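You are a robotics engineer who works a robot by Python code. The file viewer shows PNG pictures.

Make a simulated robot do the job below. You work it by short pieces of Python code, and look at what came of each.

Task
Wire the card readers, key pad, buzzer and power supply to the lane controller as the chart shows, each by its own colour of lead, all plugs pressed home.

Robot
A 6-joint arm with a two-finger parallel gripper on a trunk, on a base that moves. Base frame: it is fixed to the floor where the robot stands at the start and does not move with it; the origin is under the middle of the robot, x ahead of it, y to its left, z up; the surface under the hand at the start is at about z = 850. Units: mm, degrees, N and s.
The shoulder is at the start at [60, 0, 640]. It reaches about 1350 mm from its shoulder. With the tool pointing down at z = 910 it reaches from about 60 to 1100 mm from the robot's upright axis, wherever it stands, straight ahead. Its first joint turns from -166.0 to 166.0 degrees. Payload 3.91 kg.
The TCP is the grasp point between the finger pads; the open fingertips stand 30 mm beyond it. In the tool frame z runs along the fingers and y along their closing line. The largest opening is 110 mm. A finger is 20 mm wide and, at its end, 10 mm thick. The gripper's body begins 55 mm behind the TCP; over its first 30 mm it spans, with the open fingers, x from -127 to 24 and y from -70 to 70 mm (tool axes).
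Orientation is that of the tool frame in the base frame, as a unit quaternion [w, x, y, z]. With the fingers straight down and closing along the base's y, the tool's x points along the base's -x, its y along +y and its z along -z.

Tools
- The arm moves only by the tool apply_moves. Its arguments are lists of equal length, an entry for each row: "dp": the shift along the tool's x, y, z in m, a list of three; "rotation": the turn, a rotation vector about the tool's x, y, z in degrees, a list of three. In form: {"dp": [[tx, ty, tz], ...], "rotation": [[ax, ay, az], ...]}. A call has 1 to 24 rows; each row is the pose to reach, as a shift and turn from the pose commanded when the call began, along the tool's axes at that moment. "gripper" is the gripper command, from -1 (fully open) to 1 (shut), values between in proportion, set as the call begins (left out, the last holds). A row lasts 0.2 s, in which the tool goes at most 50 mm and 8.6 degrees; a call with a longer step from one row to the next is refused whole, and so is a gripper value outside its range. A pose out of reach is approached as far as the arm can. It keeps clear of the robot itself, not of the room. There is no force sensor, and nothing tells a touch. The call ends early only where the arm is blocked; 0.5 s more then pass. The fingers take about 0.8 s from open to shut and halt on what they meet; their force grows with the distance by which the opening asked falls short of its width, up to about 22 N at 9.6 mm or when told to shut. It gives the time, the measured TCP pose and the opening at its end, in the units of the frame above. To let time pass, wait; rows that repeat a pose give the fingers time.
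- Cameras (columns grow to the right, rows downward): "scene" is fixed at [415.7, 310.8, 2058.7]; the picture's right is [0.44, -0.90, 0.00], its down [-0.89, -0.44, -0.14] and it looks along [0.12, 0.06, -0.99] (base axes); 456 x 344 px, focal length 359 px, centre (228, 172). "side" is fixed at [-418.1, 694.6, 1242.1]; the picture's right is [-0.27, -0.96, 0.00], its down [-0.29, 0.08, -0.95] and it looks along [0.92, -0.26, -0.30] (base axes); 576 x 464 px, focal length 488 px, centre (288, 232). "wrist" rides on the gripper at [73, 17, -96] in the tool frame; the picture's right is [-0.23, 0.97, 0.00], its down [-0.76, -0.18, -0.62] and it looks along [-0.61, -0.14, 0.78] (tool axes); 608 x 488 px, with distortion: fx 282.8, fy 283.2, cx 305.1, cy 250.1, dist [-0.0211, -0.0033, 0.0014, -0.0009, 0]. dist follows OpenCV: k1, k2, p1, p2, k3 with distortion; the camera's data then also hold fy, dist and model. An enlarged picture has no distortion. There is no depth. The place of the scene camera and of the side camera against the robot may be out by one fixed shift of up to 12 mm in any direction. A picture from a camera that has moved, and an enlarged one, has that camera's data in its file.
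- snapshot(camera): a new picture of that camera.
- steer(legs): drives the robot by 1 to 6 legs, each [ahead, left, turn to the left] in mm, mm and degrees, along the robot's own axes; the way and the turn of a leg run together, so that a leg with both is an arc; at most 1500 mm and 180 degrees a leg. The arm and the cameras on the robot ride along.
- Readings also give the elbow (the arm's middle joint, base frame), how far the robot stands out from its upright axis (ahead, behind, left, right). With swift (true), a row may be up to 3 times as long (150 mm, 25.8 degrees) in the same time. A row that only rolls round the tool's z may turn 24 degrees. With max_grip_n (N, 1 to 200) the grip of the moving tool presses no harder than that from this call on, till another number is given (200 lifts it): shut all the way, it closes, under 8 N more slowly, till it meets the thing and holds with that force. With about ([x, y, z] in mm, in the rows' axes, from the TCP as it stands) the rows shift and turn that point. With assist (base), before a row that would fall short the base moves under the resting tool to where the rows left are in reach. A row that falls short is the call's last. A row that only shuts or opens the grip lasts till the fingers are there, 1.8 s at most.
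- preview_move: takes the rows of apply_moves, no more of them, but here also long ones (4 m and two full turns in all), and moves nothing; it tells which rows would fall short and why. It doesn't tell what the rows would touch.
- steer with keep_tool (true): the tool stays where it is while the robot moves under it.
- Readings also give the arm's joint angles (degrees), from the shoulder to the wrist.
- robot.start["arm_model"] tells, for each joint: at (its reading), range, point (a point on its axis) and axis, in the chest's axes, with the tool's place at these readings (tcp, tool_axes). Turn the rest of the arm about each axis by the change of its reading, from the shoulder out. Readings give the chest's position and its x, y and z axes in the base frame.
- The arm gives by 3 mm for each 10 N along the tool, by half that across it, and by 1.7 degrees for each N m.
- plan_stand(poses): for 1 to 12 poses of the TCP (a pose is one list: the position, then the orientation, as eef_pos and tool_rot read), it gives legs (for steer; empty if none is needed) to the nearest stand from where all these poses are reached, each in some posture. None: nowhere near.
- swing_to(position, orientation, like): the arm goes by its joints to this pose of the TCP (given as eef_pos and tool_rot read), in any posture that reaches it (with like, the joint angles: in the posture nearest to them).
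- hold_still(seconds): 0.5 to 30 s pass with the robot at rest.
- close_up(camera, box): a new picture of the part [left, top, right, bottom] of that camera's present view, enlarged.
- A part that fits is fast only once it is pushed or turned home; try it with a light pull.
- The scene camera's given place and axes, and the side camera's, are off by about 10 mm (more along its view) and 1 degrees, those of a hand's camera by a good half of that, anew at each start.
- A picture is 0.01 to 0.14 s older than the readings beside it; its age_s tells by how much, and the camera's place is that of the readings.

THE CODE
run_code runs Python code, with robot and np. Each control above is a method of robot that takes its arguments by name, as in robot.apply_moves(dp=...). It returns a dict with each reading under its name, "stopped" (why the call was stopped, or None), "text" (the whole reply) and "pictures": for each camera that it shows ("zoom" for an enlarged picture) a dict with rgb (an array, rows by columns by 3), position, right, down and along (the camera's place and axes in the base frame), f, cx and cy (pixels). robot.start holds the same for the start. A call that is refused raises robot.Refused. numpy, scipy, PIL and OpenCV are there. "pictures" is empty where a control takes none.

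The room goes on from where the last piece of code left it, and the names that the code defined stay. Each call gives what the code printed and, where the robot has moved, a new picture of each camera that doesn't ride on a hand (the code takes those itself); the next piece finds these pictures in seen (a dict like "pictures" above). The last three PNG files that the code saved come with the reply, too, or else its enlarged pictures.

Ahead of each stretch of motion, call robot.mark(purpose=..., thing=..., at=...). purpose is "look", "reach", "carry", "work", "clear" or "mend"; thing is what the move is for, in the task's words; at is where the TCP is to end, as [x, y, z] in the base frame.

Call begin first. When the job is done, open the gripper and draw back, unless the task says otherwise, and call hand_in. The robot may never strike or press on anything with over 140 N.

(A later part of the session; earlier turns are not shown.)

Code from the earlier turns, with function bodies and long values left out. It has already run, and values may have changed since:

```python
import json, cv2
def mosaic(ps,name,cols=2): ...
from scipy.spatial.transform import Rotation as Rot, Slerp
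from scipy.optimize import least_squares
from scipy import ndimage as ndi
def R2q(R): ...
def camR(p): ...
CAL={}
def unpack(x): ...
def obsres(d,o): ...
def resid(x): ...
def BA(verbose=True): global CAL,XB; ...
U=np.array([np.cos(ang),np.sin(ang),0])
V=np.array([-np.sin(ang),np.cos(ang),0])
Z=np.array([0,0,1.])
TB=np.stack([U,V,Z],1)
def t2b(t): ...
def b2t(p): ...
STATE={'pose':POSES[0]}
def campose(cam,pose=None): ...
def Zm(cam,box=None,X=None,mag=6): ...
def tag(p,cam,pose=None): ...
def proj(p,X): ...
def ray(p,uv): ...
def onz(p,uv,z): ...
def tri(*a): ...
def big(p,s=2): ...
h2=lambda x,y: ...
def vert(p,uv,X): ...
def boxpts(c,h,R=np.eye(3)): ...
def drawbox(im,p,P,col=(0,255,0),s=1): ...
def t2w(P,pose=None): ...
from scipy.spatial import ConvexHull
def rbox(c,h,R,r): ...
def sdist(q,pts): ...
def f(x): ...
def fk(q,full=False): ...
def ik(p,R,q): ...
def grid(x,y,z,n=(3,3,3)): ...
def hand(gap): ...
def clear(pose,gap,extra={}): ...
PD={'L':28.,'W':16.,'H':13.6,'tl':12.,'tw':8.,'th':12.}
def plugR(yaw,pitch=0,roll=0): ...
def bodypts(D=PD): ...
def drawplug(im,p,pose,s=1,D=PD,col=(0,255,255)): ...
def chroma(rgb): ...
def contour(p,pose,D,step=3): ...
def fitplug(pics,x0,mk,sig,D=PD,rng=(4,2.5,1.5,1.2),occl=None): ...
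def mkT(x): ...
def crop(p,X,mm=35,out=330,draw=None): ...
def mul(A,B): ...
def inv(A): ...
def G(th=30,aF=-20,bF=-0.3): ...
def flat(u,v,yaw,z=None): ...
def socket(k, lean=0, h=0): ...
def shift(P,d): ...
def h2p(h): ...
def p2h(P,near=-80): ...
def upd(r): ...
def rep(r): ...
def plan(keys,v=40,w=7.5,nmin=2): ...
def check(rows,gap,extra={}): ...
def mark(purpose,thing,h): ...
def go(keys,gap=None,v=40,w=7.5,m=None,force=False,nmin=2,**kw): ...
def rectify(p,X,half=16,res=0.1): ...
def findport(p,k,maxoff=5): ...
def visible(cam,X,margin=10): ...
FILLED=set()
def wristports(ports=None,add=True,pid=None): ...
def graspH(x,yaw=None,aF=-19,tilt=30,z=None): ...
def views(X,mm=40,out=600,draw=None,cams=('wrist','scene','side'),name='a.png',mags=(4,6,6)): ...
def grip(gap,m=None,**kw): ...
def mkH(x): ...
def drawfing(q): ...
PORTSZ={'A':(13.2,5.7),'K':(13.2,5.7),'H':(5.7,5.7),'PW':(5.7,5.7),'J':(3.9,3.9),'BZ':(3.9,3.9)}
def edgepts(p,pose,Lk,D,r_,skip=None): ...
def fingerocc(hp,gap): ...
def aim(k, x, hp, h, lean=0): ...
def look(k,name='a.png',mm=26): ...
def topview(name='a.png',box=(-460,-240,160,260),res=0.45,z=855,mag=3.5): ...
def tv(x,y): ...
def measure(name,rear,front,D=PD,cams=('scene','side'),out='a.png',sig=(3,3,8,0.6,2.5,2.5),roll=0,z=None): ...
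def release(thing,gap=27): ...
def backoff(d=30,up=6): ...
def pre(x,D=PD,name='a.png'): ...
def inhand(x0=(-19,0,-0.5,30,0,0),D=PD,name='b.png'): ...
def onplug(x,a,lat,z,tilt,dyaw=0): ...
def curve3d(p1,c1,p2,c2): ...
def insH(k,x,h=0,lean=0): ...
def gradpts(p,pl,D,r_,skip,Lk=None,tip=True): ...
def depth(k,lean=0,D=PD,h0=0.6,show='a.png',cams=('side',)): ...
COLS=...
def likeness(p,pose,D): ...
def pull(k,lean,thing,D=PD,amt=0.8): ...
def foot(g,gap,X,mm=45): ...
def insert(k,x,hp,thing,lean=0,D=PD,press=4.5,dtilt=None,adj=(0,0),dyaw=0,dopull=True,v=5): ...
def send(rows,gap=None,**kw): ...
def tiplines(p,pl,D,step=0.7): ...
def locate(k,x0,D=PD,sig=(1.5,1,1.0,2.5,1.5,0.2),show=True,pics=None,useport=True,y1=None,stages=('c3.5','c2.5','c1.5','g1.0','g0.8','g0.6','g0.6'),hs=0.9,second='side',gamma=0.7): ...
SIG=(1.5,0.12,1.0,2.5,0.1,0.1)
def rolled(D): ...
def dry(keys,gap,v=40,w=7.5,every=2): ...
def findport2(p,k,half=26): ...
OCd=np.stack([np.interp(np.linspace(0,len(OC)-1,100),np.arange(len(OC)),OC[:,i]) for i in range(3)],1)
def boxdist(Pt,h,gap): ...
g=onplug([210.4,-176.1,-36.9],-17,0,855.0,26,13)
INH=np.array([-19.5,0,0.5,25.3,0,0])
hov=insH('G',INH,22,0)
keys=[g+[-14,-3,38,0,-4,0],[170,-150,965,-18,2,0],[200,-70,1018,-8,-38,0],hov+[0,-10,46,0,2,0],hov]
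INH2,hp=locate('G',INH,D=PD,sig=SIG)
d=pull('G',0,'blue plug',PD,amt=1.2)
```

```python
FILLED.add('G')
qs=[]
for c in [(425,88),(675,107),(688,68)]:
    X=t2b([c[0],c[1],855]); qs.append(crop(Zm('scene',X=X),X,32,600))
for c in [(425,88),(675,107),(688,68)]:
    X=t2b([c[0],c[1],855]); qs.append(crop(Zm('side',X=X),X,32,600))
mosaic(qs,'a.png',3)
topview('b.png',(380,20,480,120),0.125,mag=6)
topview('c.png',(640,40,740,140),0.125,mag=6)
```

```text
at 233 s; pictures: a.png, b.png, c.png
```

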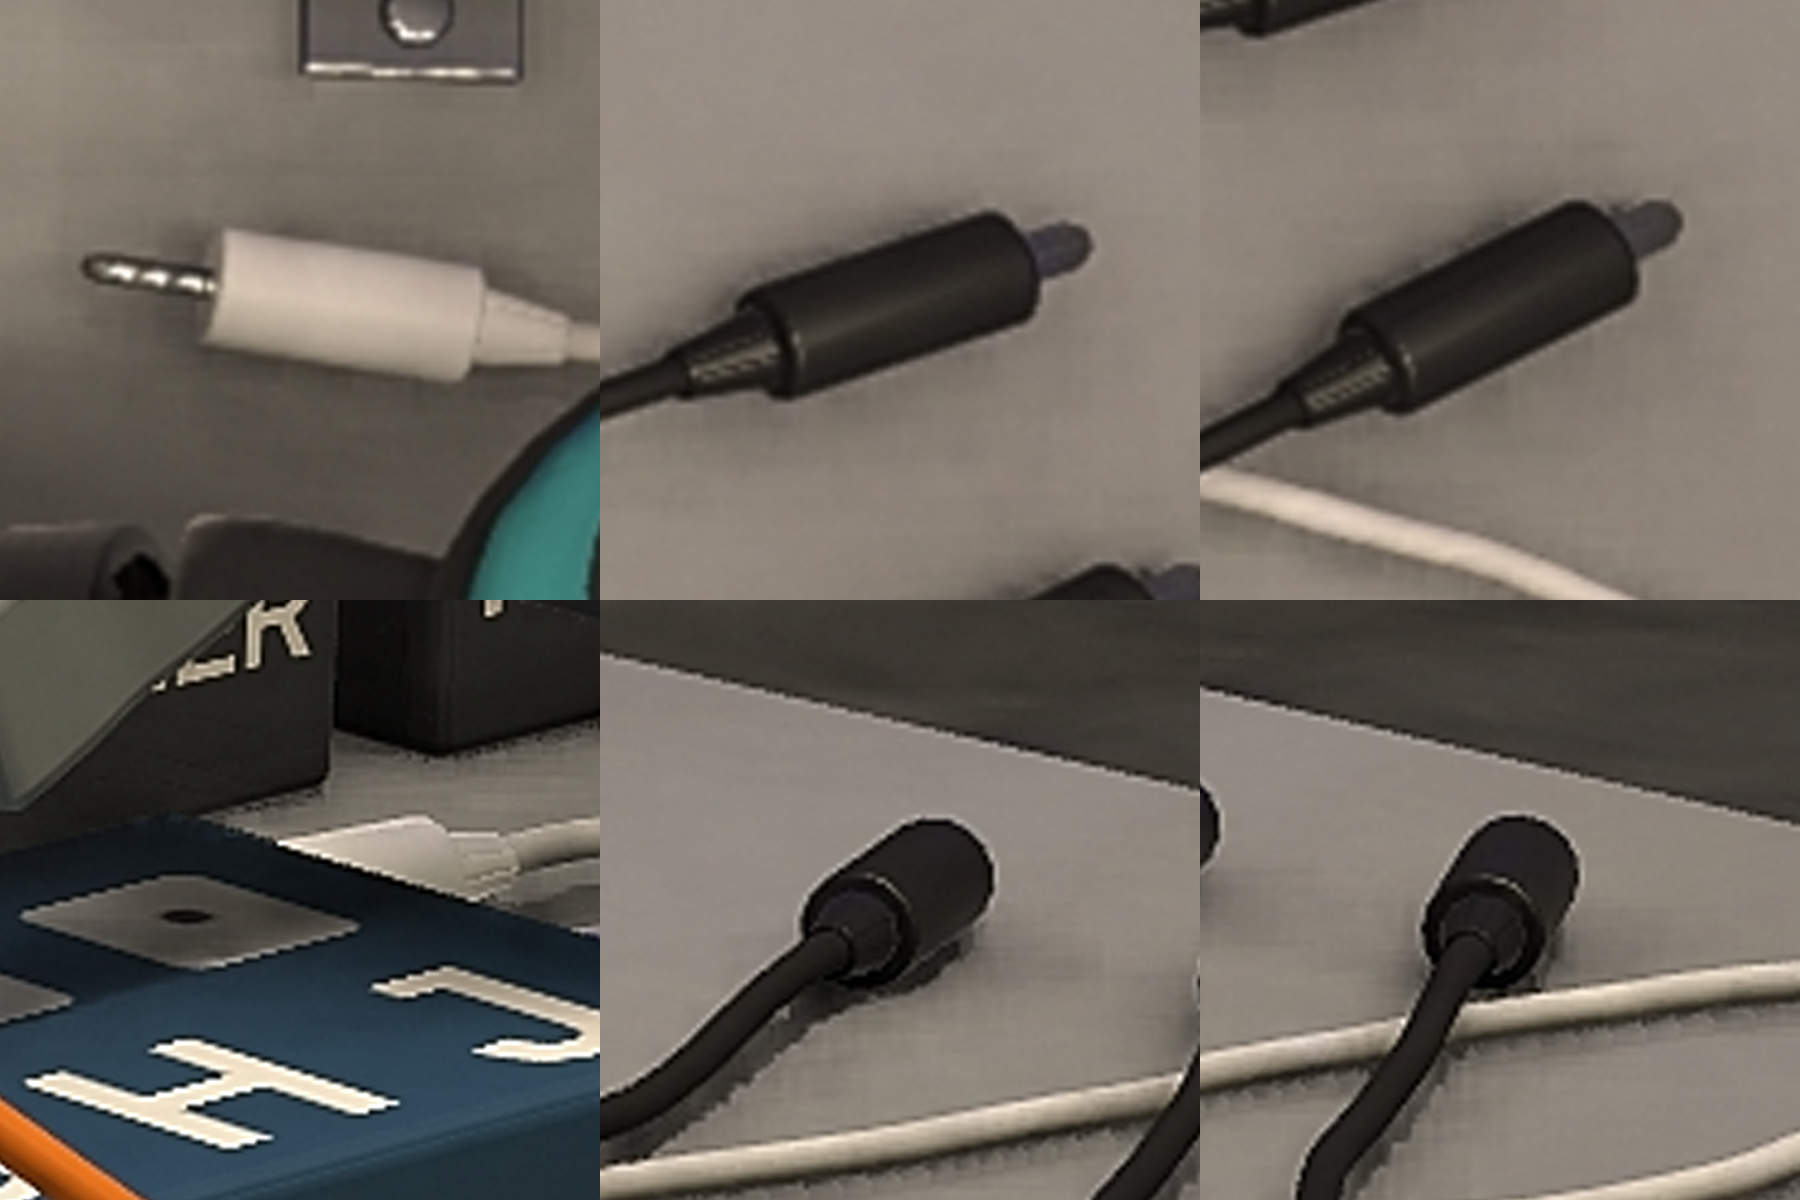

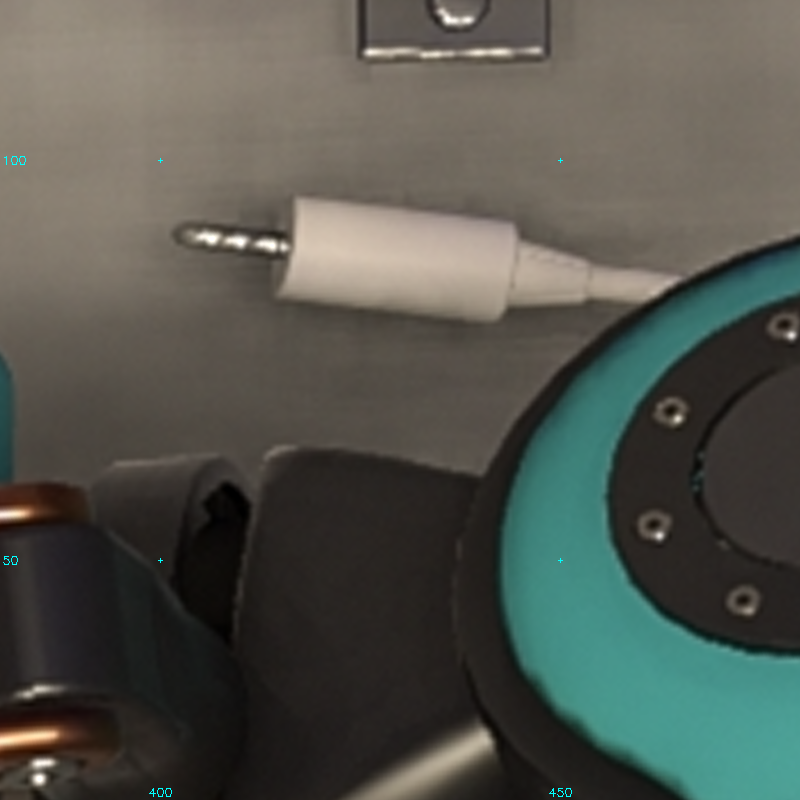

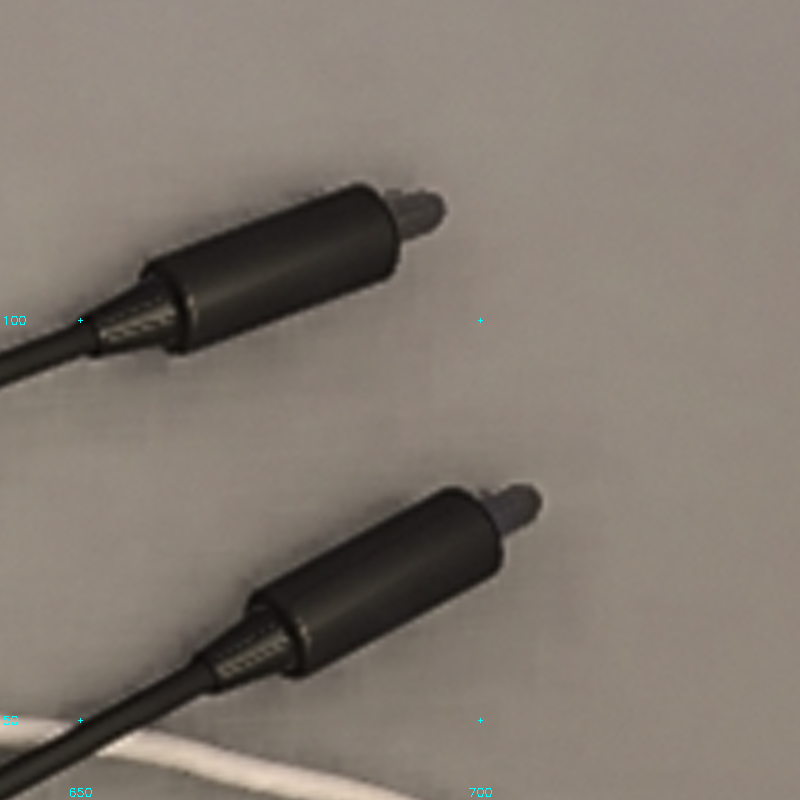

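```python
PW_={'L':27.0,'W':12.9,'H':12.9,'tl':14.5,'tw':3.5,'th':3.5,'round':True,'col':'white'}
PB_={'L':27.0,'W':12.7,'H':12.7,'tl':9.5,'tw':5.5,'th':5.5,'round':True,'col':'black'}
def ikpath(hs,q=None,n=25):
    q=STATE['q'].copy() if q is None else q.copy(); h0=p2h(STATE['cmd'],0)
    for h in hs:
        for t in np.linspace(0,1,n)[1:]: q=ik(*h2p(h0+(np.array(h)-h0)*t),q)
        h0=np.array(h,float)
    return q
for k in ('J','H','BZ','PW'):
    for lean in (0,-30,-50,-65,-75,-90,-105):
        h=insH(k,[-18,0,0,25.5,0,0],0,lean); q=ikpath([[h[0],h[1],1000,lean,-30,0],h]); c=clear(h2p(h),22)
        print(k,lean,np.round(q),min(c.items(),key=lambda t:t[1][0] if t[0]!='finger' else 99))
xw2=np.array([415.6,47.6,164,855.5,0,0])
for yaw in (164,-196):
    g=graspH(xw2,aF=-17,tilt=26,z=854.5); g[3]=yaw; print(yaw,np.round(ikpath([[400,0,1000,yaw/2,-10,0],g])),clear(h2p(g),26))
```

```text
J 0 [  -8.   11.  105.   60.   92. -121.] ('cam', (38.3, 'table'))
J -30 [  -8.    1.  117.   73.   67. -112.] ('cam', (38.3, 'table'))
J -50 [ -11.   -5.  124.   81.   47. -107.] ('cam', (38.3, 'table'))
J -65 [ -16.   -9.  127.   88.   30. -104.] ('cam', (38.3, 'table'))
J -75 [ -21.  -11.  129.   96.   17. -104.] ('cam', (38.3, 'table'))
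J -90 [ -28.  -11.  130. -134.    4.  136.] ('cam', (38.3, 'table'))
J -105 [-35. -10. 128. -92.  23. 103.] ('body', (34.0, 'ctrl'))
H 0 [ -11.   10.  106.   62.   90. -119.] ('body', (37.6, 'ctrl'))
H -30 [ -12.    0.  118.   74.   64. -111.] ('body', (33.0, 'ctrl'))
H -50 [ -16.   -6.  125.   83.   43. -106.] ('body', (33.0, 'ctrl'))
H -65 [ -21.   -9.  128.   90.   26. -103.] ('body', (33.5, 'ctrl'))
H -75 [ -26.  -11.  129.  100.   13. -106.] ('body', (35.1, 'ctrl'))
H -90 [ -33.  -11.  129. -109.    8.  113.] ('cam', (38.3, 'table'))
H -105 [-40.  -9. 128. -89.  27. 103.] ('body', (34.0, 'ctrl'))
BZ 0 [  -3.   29.   79.   59.  101. -116.] ('cam', (17.6, 'uPW'))
BZ -30 [  -2.   18.   95.   69.   74. -109.] ('body', (32.8, 'uPW'))
BZ -50 [  -4.   12.  104.   76.   54. -105.] ('body', (32.8, 'uPW'))
BZ -65 [  -7.    8.  109.   83.   38. -102.] ('cam', (38.2, 'table'))
BZ -75 [ -10.    6.  112.   88.   27. -101.] ('cam', (38.2, 'table'))
BZ -90 [ -15.    4.  114.  104.    9. -108.] ('cam', (38.2, 'table'))
BZ -105 [ -20.    4.  114. -103.   10.  108.] ('cam', (21.2, 'ctrl'))
PW 0 [   3.   33.   73.   57.  106. -117.] ('cam', (38.2, 'table'))
PW -30 [   4.   22.   90.   67.   80. -109.] ('cam', (38.2, 'table'))
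PW -50 [   3.   15.   99.   74.   61. -105.] ('cam', (38.2, 'table'))
PW -65 [   1.   11.  105.   80.   45. -103.] ('cam', (38.2, 'table'))
PW -75 [  -2.    9.  108.   84.   34. -101.] ('cam', (38.2, 'table'))
PW -90 [  -6.    6.  111.   93.   17. -101.] ('cam', (38.2, 'table'))
PW -105 [ -11.    6.  112. -146.    3.  147.] ('cam', (38.2, 'table'))
164 [  -8.   11.   99.   27.   72. -279.] {'finger': (1.1, 'table'), 'body': (47.7, 'uPW'), 'copper': (18.2, 'table'), 'cam': (122.5, 'uBZ'), 'wrist': (134.8, 'uPW')}
-196 [-8. 11. 99. 27. 72. 81.] {'finger': (1.1, 'table'), 'body': (47.7, 'uPW'), 'copper': (18.2, 'table'), 'cam': (122.5, 'uBZ'), 'wrist': (134.8, 'uPW')}
at 233 s; pictures: none, as the robot has not moved
```

```python
STATE['col']='white'; print('white' in COLS)
g=graspH(xw2,aF=-17,tilt=26,z=854.6); g[3]=-196; g[:2]+=[0.8,0.6]
keys=[backoff(30,12),[325,-12,990,-42,-36,0],[400,15,975,-120,4,0],g+[0,0,50,18,-3,0],g+[0,0,24,0,0,0]]
dry(keys,26,[25,42,42,36,25],8.3)
```

```text
False
0 [246.   1. 923.   0. -64.   0.] [ -14.   10.  106.   63.   88. -117.] ('finger', (20.3, 'ctrl'))
2 [285.  -2. 961.  -6. -60.   0.] [ -11.    6.  104.   59.   86. -111.] ('finger', (57.9, 'ctrl'))
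4 [302.  -7. 978. -20. -51.   0.] [-11.   1. 105.  53.  75. -99.] ('finger', (76.3, 'ctrl'))
6 [316. -11. 988. -34. -41.  -0.] [-13.  -3. 105.  42.  66. -82.] ('finger', (87.2, 'ctrl'))
8 [332. -12. 990. -48. -33.   0.] [-16.  -5. 104.  29.  62. -61.] ('finger', (90.5, 'ctrl'))
10 [348.  -9. 989. -62. -24.  -0.] [-18.  -4. 102.  15.  62. -39.] ('finger', (90.7, 'ctrl'))
12 [363.  -4. 987. -76. -17.  -0.] [-20.  -2.  99.   6.  67. -19.] ('finger', (89.8, 'ctrl'))
14 [377.   2. 984. -91.  -9.   0.] [-21.   2.  95.   1.  75.  -3.] ('finger', (88.7, 'ctrl'))
16 [ 389.    9.  979. -106.   -2.    0.] [-20.   5.  91.  -0.  82.  12.] ('finger', (88.1, 'ctrl'))
18 [ 401.   16.  975. -121.    4.    0.] [-18.   8.  87.   2.  88.  25.] ('finger', (88.2, 'ctrl'))
20 [ 413.   24.  962. -137.   10.    0.] [-16.  11.  86.   6.  92.  38.] ('finger', (85.3, 'ctrl'))
22 [ 424.   34.  942. -152.   16.    0.] [-13.  13.  86.  12.  91.  50.] ('finger', (80.9, 'uBZ'))
24 [ 431.   42.  919. -168.   21.    0.] [-11.  13.  88.  19.  88.  62.] ('copper', (59.6, 'uPW'))
26 [ 433.   44.  896. -184.   24.    0.] [-9. 12. 93. 24. 81. 73.] ('finger', (43.0, 'table'))
28 [ 433.   44.  879. -196.   26.    0.] [-8. 11. 97. 27. 74. 82.] ('finger', (25.2, 'table'))
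at 233 s; pictures: none, as the robot has not moved
```

```python
release('blue plug',26)
r=go(keys,gap=26,v=[25,42,42,36,25],w=8.3,m=('reach','white plug'))
STATE['pose']=STATE['cmd']; X=t2w([-8,0,0],mkT(xw2)); ps,qs=views(X,mm=34,name=None)
def drawround(q,pose,D,col=(0,255,255)):
    for x0,x1,rad,c in ((-D['L'],0,D['W']/2,col),(0,D['tl'],D['tw']/2,(255,0,255))):
        P=np.array([[x,rad*np.cos(a),rad*np.sin(a)] for x in (x0,x1) for a in np.linspace(0,2*np.pi,48,endpoint=False)])
        pts=proj(q,t2w(P,pose)); hull=pts[ConvexHull(pts).vertices]
        cv2.polylines(q['rgb'],[np.round(hull*8).astype(np.int32)],True,c,1,cv2.LINE_AA,3)
q2=[dict(q,rgb=q['rgb'].copy()) for q in qs]
for q in q2: drawround(q,mkT(xw2),PW_)
mosaic(qs+q2,'a.png',3)
X=CAL['P']['F']+10*Z; mosaic([crop(Zm('side',X=X),X,70,800)],'b.png',1)
```

```text
t 233.5 stopped None gap 26.2 
  meas [234.35   1.05 915.54  -0.24 -64.4   -0.11] meas-cmd [-1.16  0.07  1.54 -0.24  0.   -0.11] q [ -15.1    9.3  106.6   62.9   86.7 -117.4]
rows 29 clear {'finger': (20.3, 'ctrl'), 'body': (44.4, 'ctrl'), 'copper': (42.3, 'table'), 'cam': (49.9, 'table'), 'wrist': (103.4, 'ctrl')} joints ok True j5..7 [  -0.   61. -117.] [63. 92. 82.]
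t 235.8 stopped None gap 26.2 
  meas [301.52  -7.4  979.47 -20.3  -50.38  -0.4 ] meas-cmd [-0.92 -0.37  1.48 -0.52  0.13 -0.4 ] q [-11.6   0.5 104.9  52.3  75.  -97.6]
t 241.0 stopped None gap 26.2 
  meas [ 432.02   42.93  879.06 -196.14   25.68    0.49] meas-cmd [-0.72 -0.59  0.46 -0.14 -0.32  0.49] q [-8.6 10.3 97.2 26.6 74.5 82.3]
at 241 s; pictures: scene, side, a.png, b.png
```

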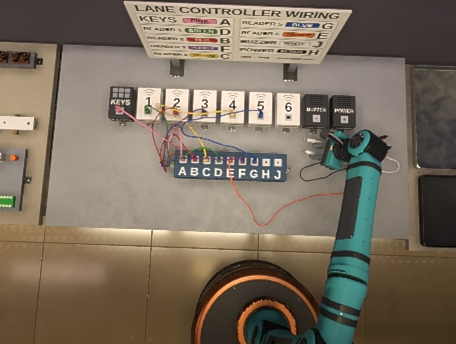

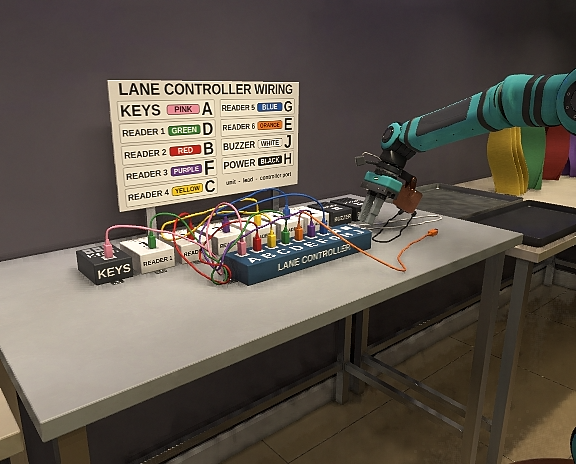

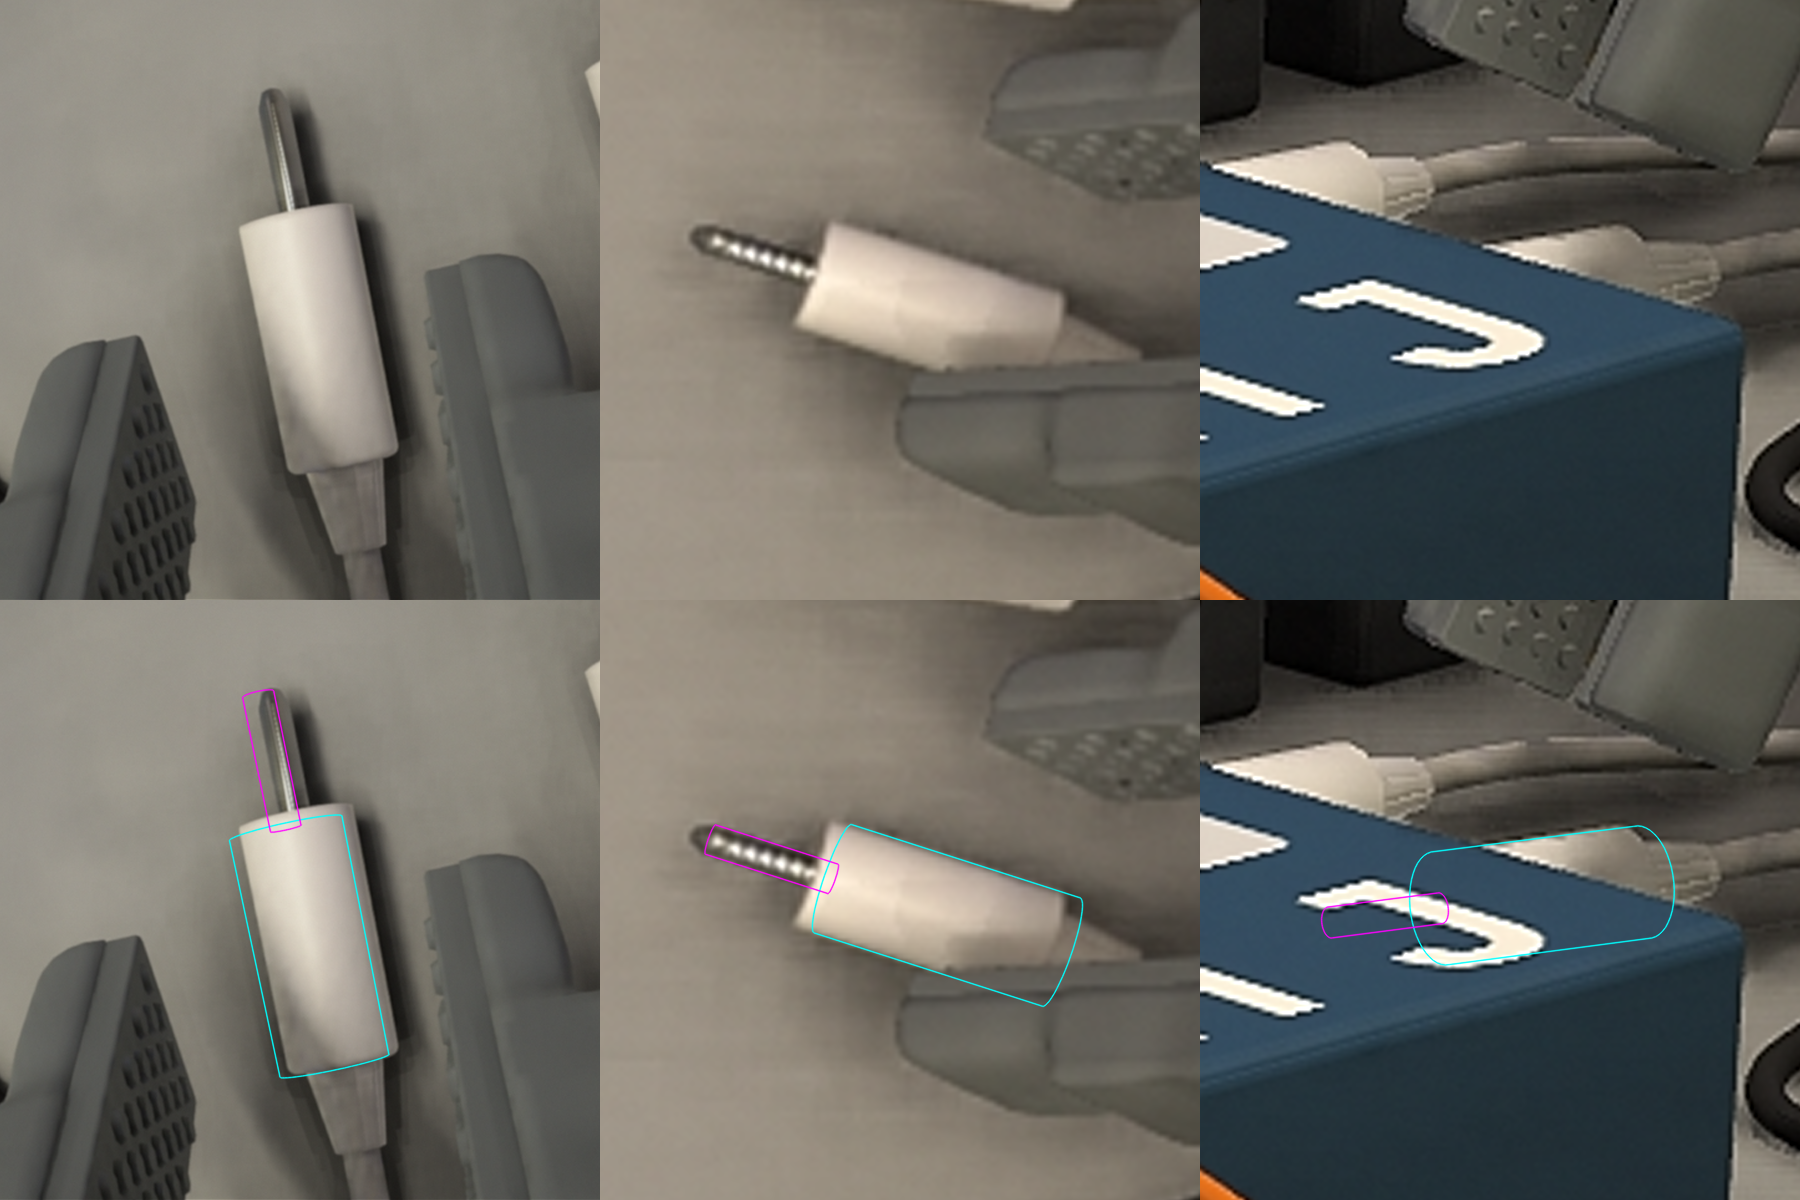

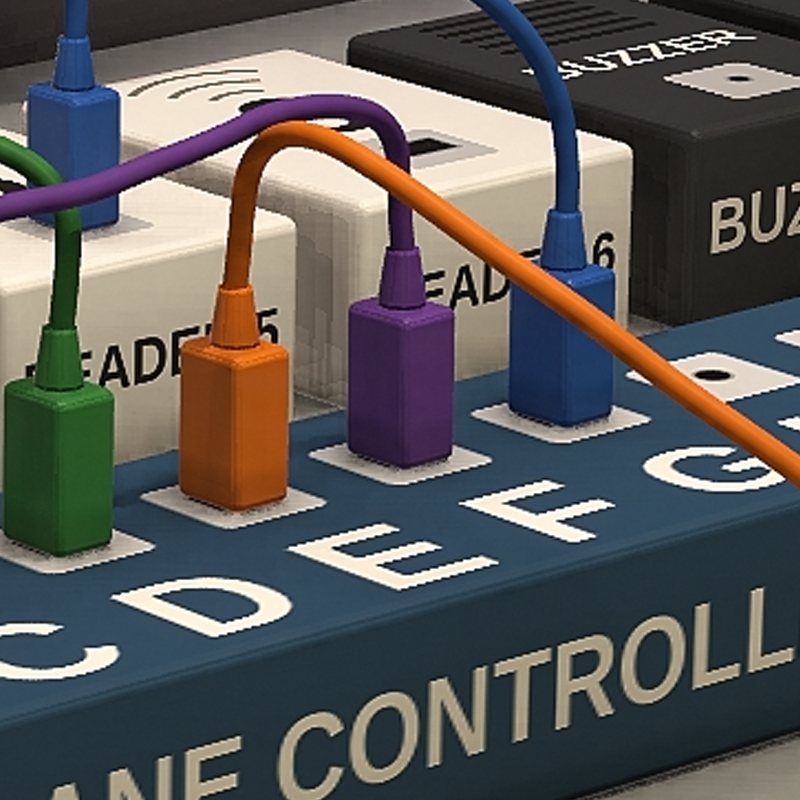

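```python
g=graspH([414.9,48.9,164.3],aF=-15.8,tilt=26,z=854.2); g[3]-=360
r=go([g],v=14,m=('reach','white plug'),force=True)
assert abs(p2h(STATE['meas'])[2]-g[2])<4
r=grip(0)
def showround(x,D,hp=None,name='a.png',cams=('wrist','scene','side'),mm=26):
    hp=hp or STATE['cmd']; STATE['pose']=hp; pl=mul(hp,mkH(x)); X=t2w([-4,0,0],pl)
    qs=[crop(Zm(c,X=X,mag=4.5 if c=='wrist' else 6),X,mm,600) for c in cams]; q2=[dict(q,rgb=q['rgb'].copy()) for q in qs]
    for q in q2: drawround(q,pl,D)
    mosaic(qs+q2,name,len(cams)); STATE['pose']=STATE['cmd']
showround([-15.8,0,-1.0,26,0,0],PW_)
```

```text
rows 3 clear {'finger': (0.8, 'table'), 'body': (45.8, 'uPW'), 'copper': (17.9, 'table'), 'cam': (121.5, 'uBZ'), 'wrist': (133.3, 'uPW')} joints ok True j5..7 [27. 72. 80.] [27. 74. 81.]
t 241.9 stopped None gap 26.2 
  meas [ 429.01   45.05  856.32 -196.02   25.49    0.3 ] meas-cmd [-1.1   0.43  2.12 -0.32 -0.51  0.3 ] q [-8.7 10.9 98.9 26.9 72.3 81.3]
t 242.5 stopped None gap 11.4 
  meas [ 428.97   45.06  856.07 -195.82   25.72   -0.17] meas-cmd [-1.14  0.43  1.87 -0.12 -0.28 -0.17] q [-8.7 10.7 99.2 27.1 71.9 81. ]
at 243 s; pictures: scene, side, a.png
```

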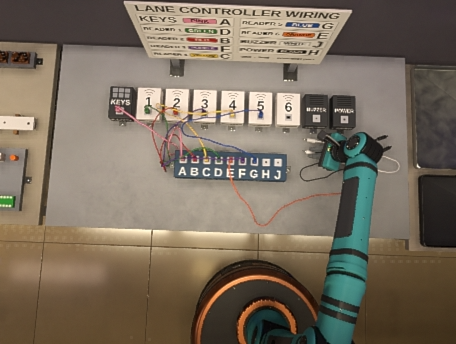

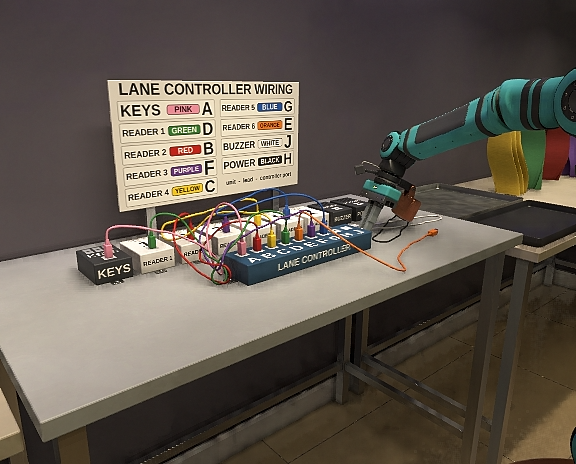

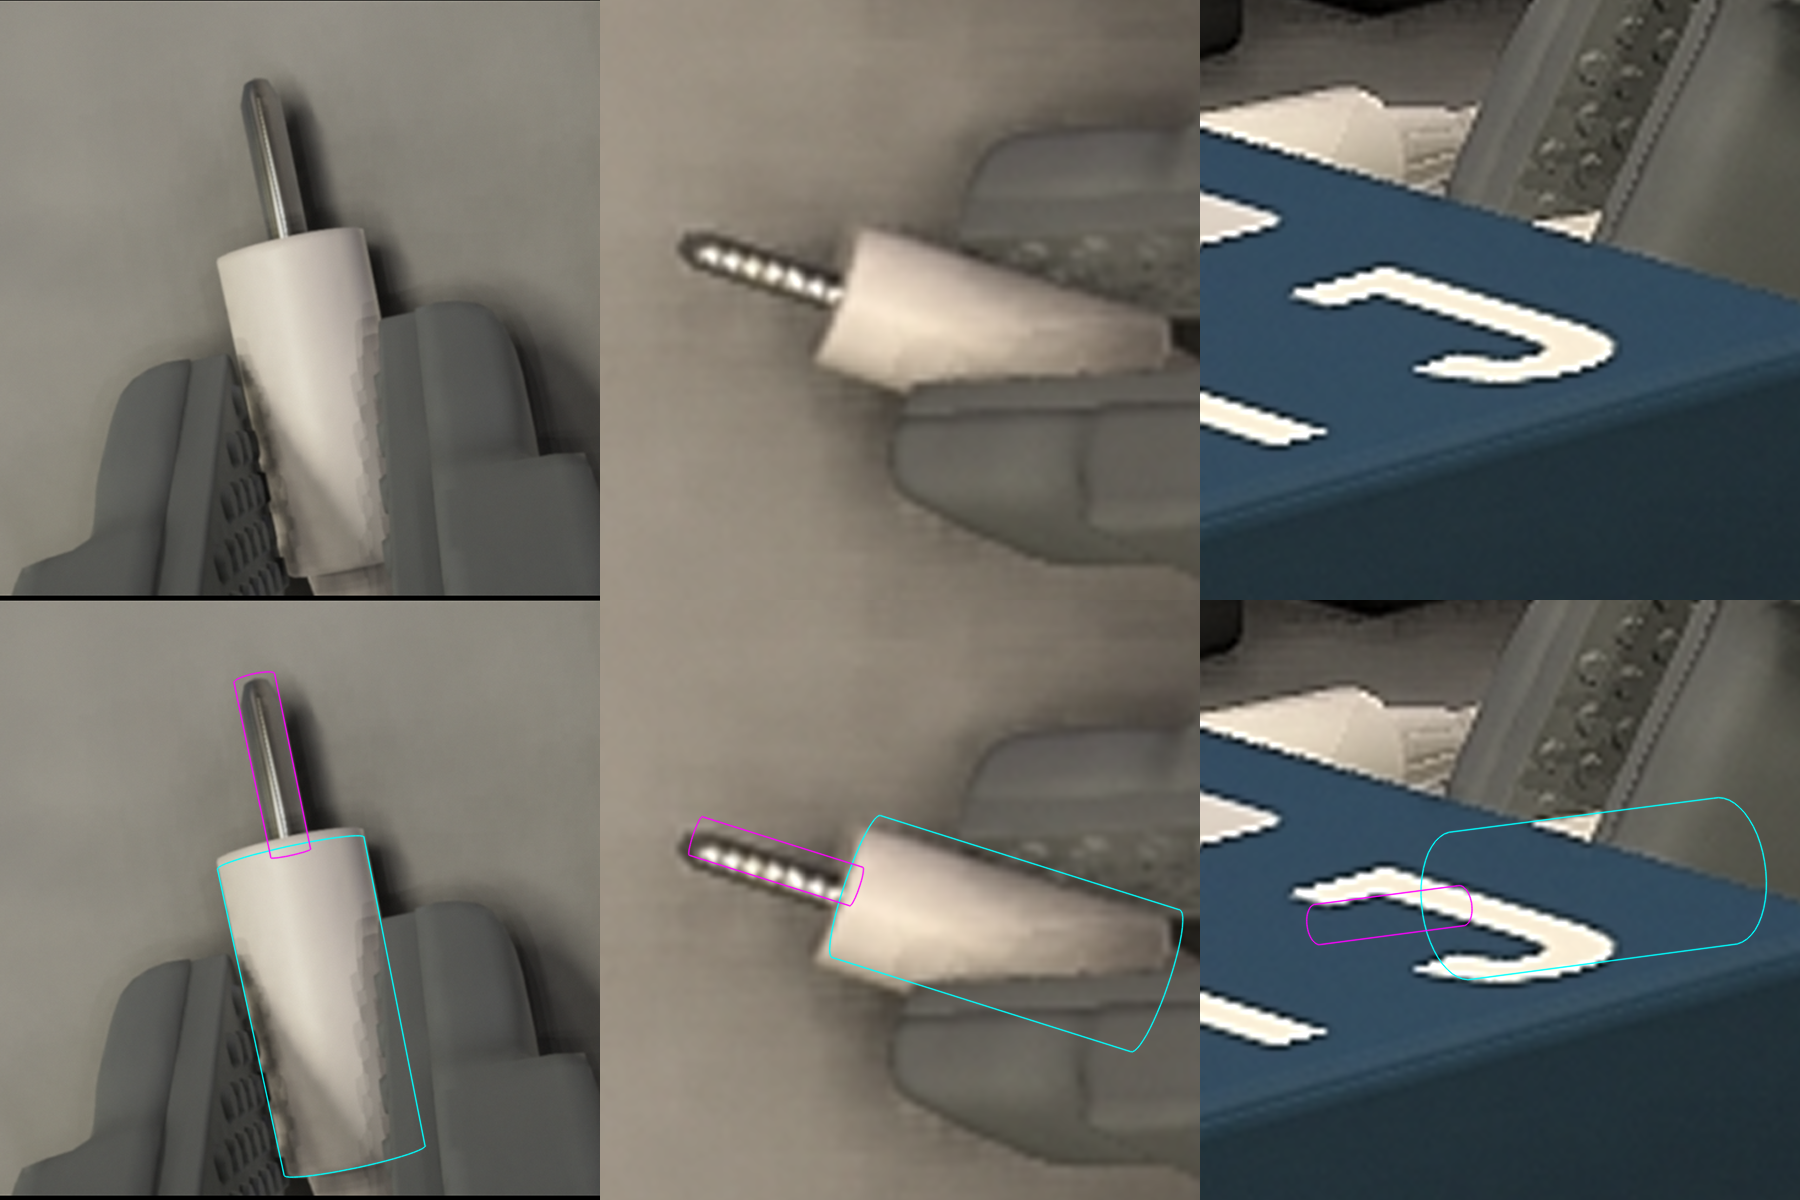

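```python
PW_['tl']=14.0
INH=np.array([-16.4,0,-0.3,25.5,0,0]); hov=insH('J',INH,22,-50); print(hov)
keys=[g+[-2,0,35,4,-4,0],[402,28,950,-150,5,0],[355,8,972,-95,-26,0],hov+[4,-1,24,-10,6,0],hov]
dry(keys,12,[25,36,36,28,14],7.8)
r=go(keys,v=[25,36,36,28,14],w=7.8,m=('carry','white plug'))
topview('b.png',(100,-240,800,260),0.5)
def portviews(k,x,D,hp=None,name='a.png',mm=17,pics=None,cams=('wrist','side','scene')):
    hp=hp or STATE['cmd']; STATE['pose']=hp; pl=mul(hp,mkH(x)); X=0.5*(CAL['P'][k]+pl[0])
    ps=pics or [Zm(c,X=X,mag=5.5 if c=='wrist' else 6) for c in cams]
    for p in ps:
        if p['cam']=='wrist': p['pose']=hp
    qs=[crop(p,X,mm,640) for p in ps]; q2=[dict(q,rgb=q['rgb'].copy()) for q in qs]
    for q in q2:
        drawround(q,pl,D); rad=PORTSZ[k][0]/2
        pts=proj(q,np.array([CAL['P'][k]+rad*(np.cos(a)*U+np.sin(a)*V) for a in np.linspace(0,2*np.pi,40)]))
        cv2.polylines(q['rgb'],[np.round(pts*8).astype(np.int32)],True,(0,255,0),1,cv2.LINE_AA,3)
    mosaic(qs+q2,name,len(ps)); STATE['pose']=STATE['cmd']; STATE['rp']=ps; STATE['rq']=qs
portviews('J',INH,PW_)
```

```text
[311.818   0.138 932.437 -50.    -64.5     0.   ]
0 [ 430.   45.  867. -195.   25.    0.] [-9. 11. 97. 26. 74. 81.] ('finger', (14.1, 'table'))
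2 [ 424.   43.  910. -184.   18.    0.] [-11.  11.  92.  18.  80.  78.] ('finger', (57.5, 'table'))
4 [ 415.   37.  932. -170.   13.    0.] [-14.  11.  89.  12.  84.  68.] ('finger', (75.9, 'ctrl'))
6 [ 406.   30.  946. -156.    8.    0.] [-17.  10.  89.   6.  85.  57.] ('finger', (73.5, 'ctrl'))
8 [ 396.   25.  955. -142.    1.    0.] [-19.   8.  90.   1.  83.  47.] ('finger', (71.3, 'ctrl'))
10 [ 385.   20.  962. -128.   -6.    0.] [-22.   5.  93.  -3.  78.  36.] ('finger', (71.7, 'ctrl'))
12 [ 374.   15.  968. -115.  -13.    0.] [-23.   2.  97.  -5.  70.  25.] ('finger', (73.0, 'ctrl'))
14 [ 362.   10.  971. -102.  -21.    0.] [-24.  -2. 101.  -5.  60.  13.] ('finger', (73.9, 'ctrl'))
16 [349.   6. 972. -90. -30.   0.] [-23.  -6. 107.   1.  49.  -2.] ('finger', (72.7, 'ctrl'))
18 [336.   3. 969. -79. -41.   0.] [-21.  -9. 113.  16.  37. -24.] ('finger', (68.2, 'ctrl'))
20 [323.  -0. 963. -68. -52.   0.] [-18. -10. 118.  45.  32. -59.] ('finger', (61.0, 'ctrl'))
22 [314.  -1. 950. -56. -61.  -0.] [-13.  -8. 121.  72.  41. -92.] ('finger', (47.8, 'ctrl'))
24 [312.   0. 932. -50. -65.   0.] [ -11.   -6.  122.   79.   48. -103.] ('finger', (29.4, 'ctrl'))
rows 25 clear {'finger': (14.1, 'table'), 'body': (54.1, 'uPW'), 'copper': (34.4, 'table'), 'cam': (58.7, 'table'), 'wrist': (116.7, 'table')} joints ok True j5..7 [  -6.   32. -103.] [79. 85. 81.]
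t 243.4 stopped None gap 11.3 
  meas [ 429.5    43.75  868.6  -194.91   24.51    0.14] meas-cmd [-0.14 -0.87  1.3  -0.25 -0.17  0.14] q [-9.  10.6 97.7 25.6 73.7 81.6]
t 248.7 stopped None gap 11.3 
  meas [309.75  -0.57 935.74 -50.63 -64.18  -0.11] meas-cmd [-2.07 -0.71  3.3  -0.63  0.32 -0.11] q [ -12.1   -6.4  122.    78.    46.5 -101.9]
at 249 s; pictures: scene, side, b.png, a.png
```

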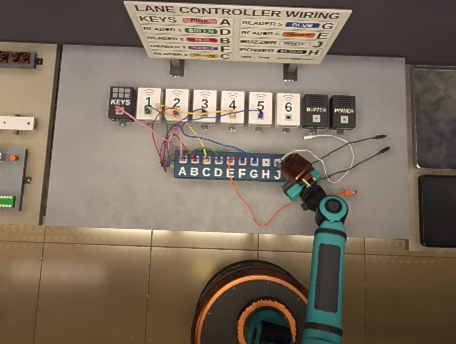

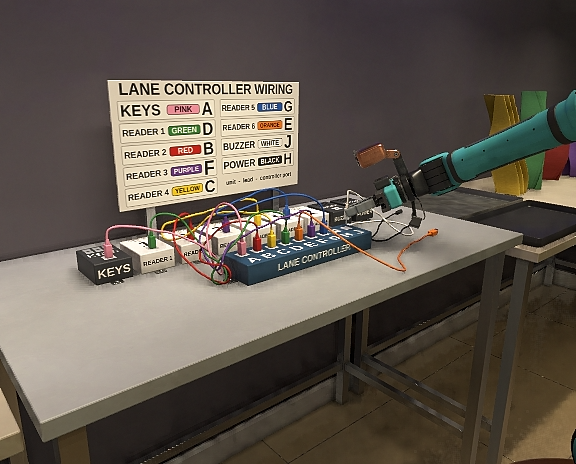

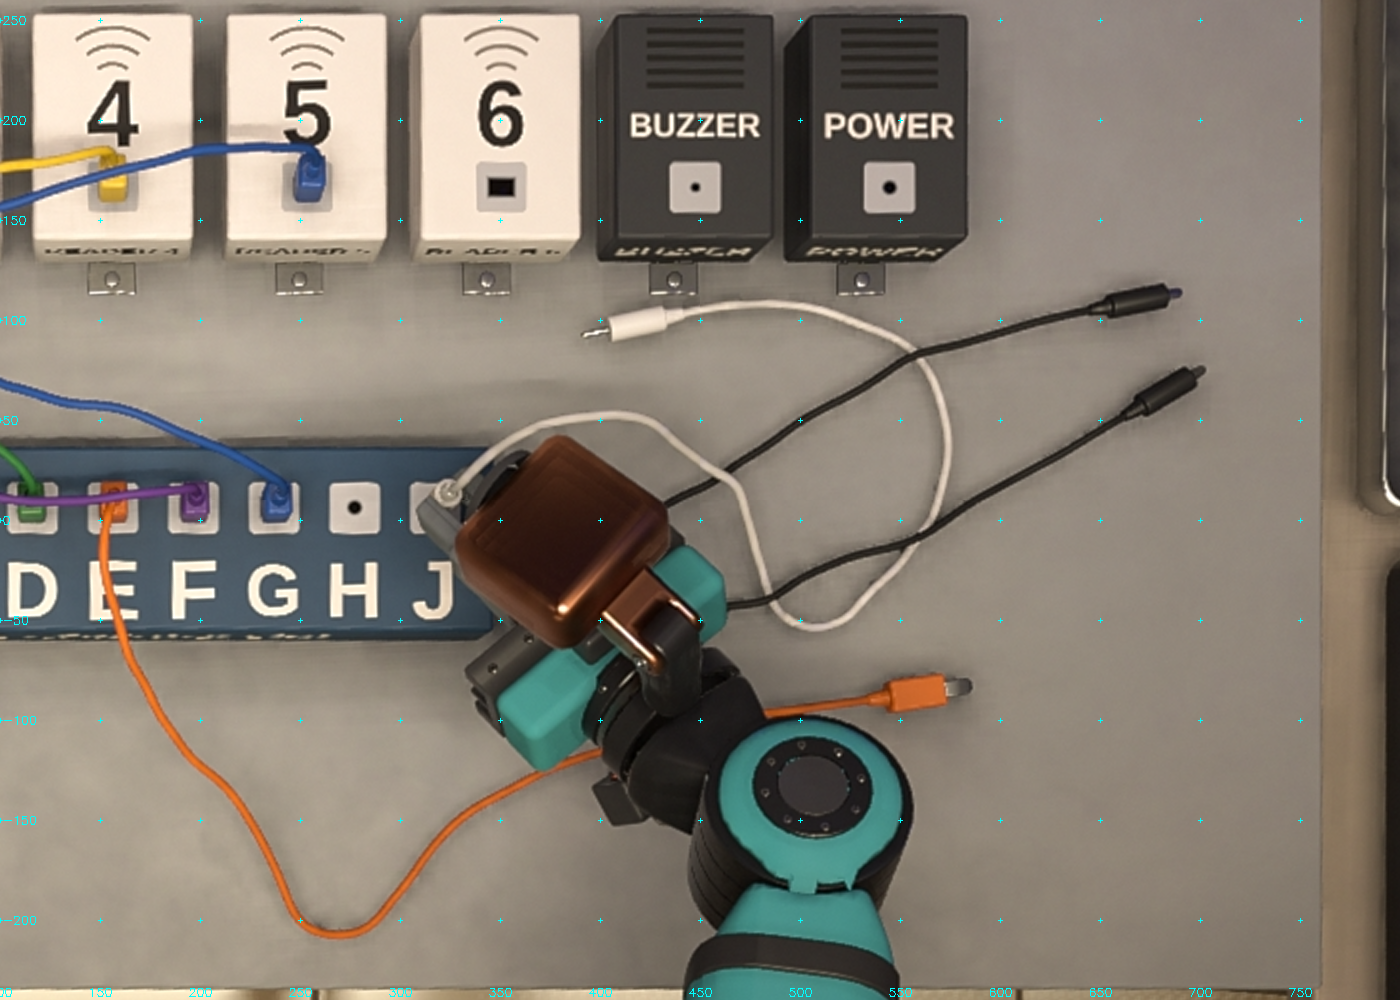

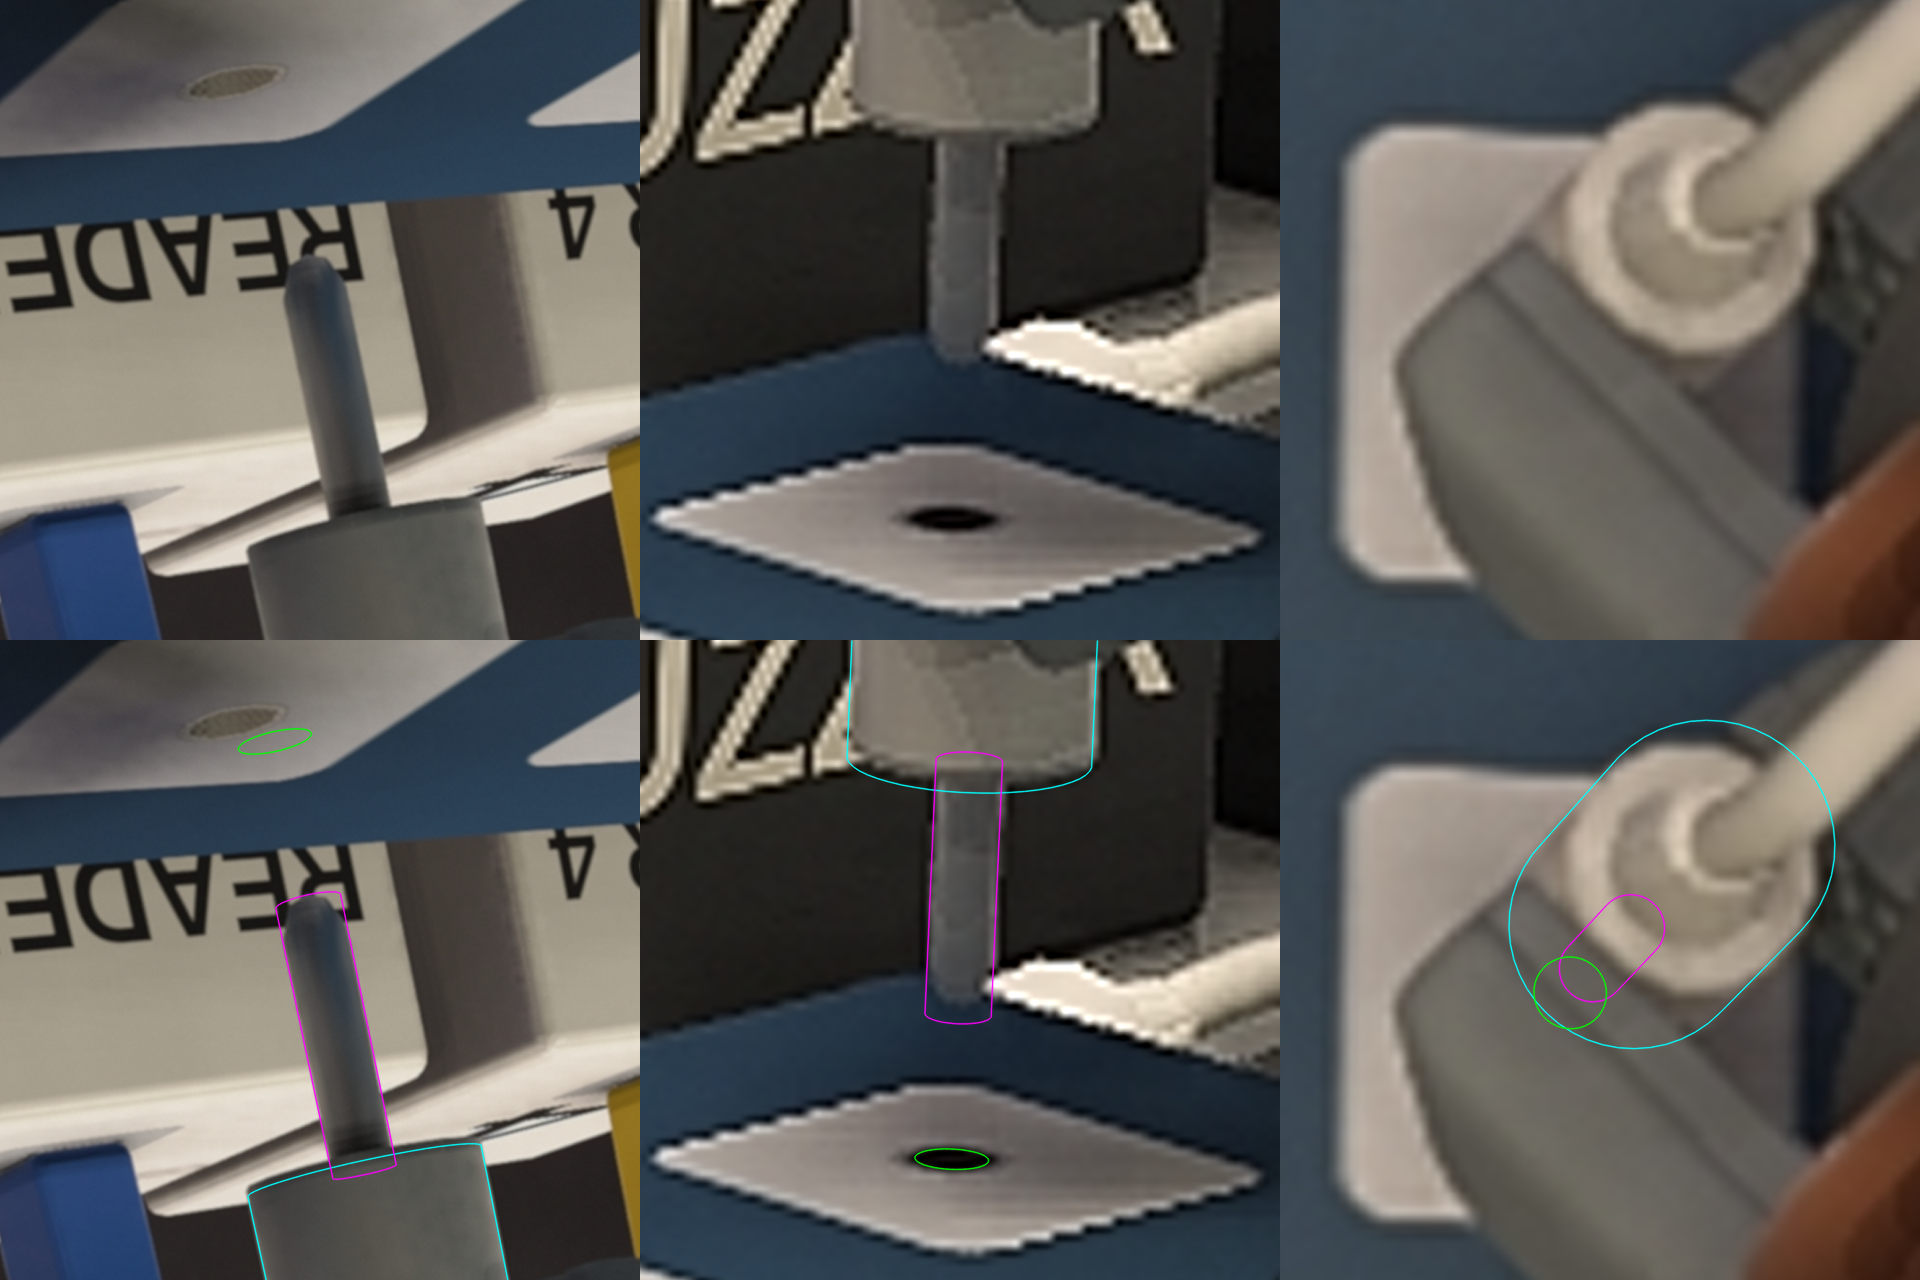

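```python
def pinline(q,a,b,half=60,n=14):
    # centre points of the pin between crop pixels a and b, from its two edges
    a=np.array(a,float); b=np.array(b,float); d=(b-a)/np.linalg.norm(b-a); N=np.array([-d[1],d[0]]); im=ndi.gaussian_filter(q['rgb'].astype(float),(1.5,1.5,0)); out=[]
    ts=np.arange(-half*1.35,half*1.35,0.5)
    for t in np.linspace(0,1,n):
        c=a+t*(b-a); S=c+ts[:,None]*N; v=np.stack([ndi.map_coordinates(im[...,i],[S[:,1],S[:,0]],order=1) for i in range(3)],-1); g=np.linalg.norm(np.gradient(v,axis=0),axis=1); e=[]
        for s in (-1,1):
            m=abs(ts-s*half)<0.25*half+2; j=np.argmax(g*m); w=np.maximum(g-0.7*g[j],0)*(abs(np.arange(len(ts))-j)<10); e.append((w*ts).sum()/w.sum())
        out.append(np.r_[c+np.mean(e)*N,e[1]-e[0]])
    return np.array(out)
def fitround(k,x0,D,obs,hs=1.2,sig=(1.5,0.25,1.2,2.0,0.4)):
    hp0=STATE['cmd']; qs=STATE['rq']; x0=np.array(x0,float)
    HP_=lambda y:(hp0[0]+y[5:8],hp0[1]@Rot.from_rotvec(np.radians(y[8:11])).as_matrix())
    y0=np.r_[x0[:5],np.zeros(8)]; sg=np.r_[sig,[hs]*3,[0.25]*3,[0.2]*2]
    def f(y):
        hp=HP_(y); pl=mul(hp,mkH(np.r_[y[:5],0])); r=[]; S=CAL['P'][k]+y[11]*U+y[12]*V
        for q,o in zip(qs,obs):
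            if not o: continue
            if q['cam']=='wrist': q['pose']=hp
            A,B=proj(q,t2w(np.array([[0,0,0],[D['tl'],0,0]]),pl)); d=(B-A)/np.linalg.norm(B-A); N=np.array([-d[1],d[0]])
            if 'sock' in o: r+=list((proj(q,S)-o['sock'])/2.0)
            if 'tip' in o: r+=[(B-o['tip'])@N/3.0,(B-o['tip'])@d/6.0]
            if 'base' in o: r+=[(A-o['base'])@N/4.0,(A-o['base'])@d/4.0]
            for c in o.get('line',[]): r.append((A-np.array(c[:2]))@N/3.0)
        return np.r_[r,(y-y0)/sg]
    s=least_squares(f,y0,loss='soft_l1'); y=s.x; hp=HP_(y); x=np.r_[y[:5],0]; pl=mul(hp,mkH(x)); tip=t2w([D['tl'],0,0],pl)
    print('inhand',np.round(x,2),'true-cmd',np.round(p2h(hp)-p2h(hp0),2),'socket shift',np.round(y[11:],2),'res',np.round(s.fun[:-13],1))
    print('tip-socket',np.round(TB.T@(tip-CAL['P'][k])-[y[11],y[12],0],2),'axis lean uv deg',np.round(np.degrees(TB.T@pl[1][:,0])[:2],2))
    portviews(k,x,D,hp,pics=STATE['rp']); STATE['rq']=qs; STATE['adj']=tuple(y[11:]); return x,hp
qs=STATE['rq']
lw=pinline(qs[0],(319,310),(355,490),31); ls=pinline(qs[1],(330,160),(324,320),35); print(np.round(lw,1)[::3],np.round(ls,1)[::3])
INH2,hp=fitround('J',INH,PW_,[{'sock':(237,82),'tip':(310,256),'base':(364,524.5),'line':lw},{'sock':(310,519),'tip':(321,361),'line':ls}])
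```

```text
[[318.1 310.2  64.4]
 [326.5 351.7  64. ]
 [335.3 393.1  63.8]
 [343.6 434.7  63.6]
 [351.4 476.3  64.3]] [[330.3 160.   70.2]
 [326.  196.8  64.5]
 [324.  233.7  69. ]
 [322.8 270.7  70.1]
 [323.  307.6  69.7]]
inhand [-16.67   0.02  -0.37  25.61  -0.05   0.  ] true-cmd [-1.18 -1.2   1.4  -0.08 -0.02 -0.11] socket shift [-0.02  0.05] res [ 0.1 -0.  -1.   0.2 -0.3 -0.3  0.   0.   0.1  0.1  0.1  0.1  0.   0.1  0.1  0.1  0.1 -0.2  0.4  0.   0.2 -0.2  0.4  0.3  0.4  0.6  0.4 -0.4  0.  -0.  -0.6
 -0.6 -0.5 -0.4 -0.1  0.1  0.3  0.3]
tip-socket [-1.19 -1.28  9.12] axis lean uv deg [-0.16  0.04]
at 249 s; pictures: a.png
```

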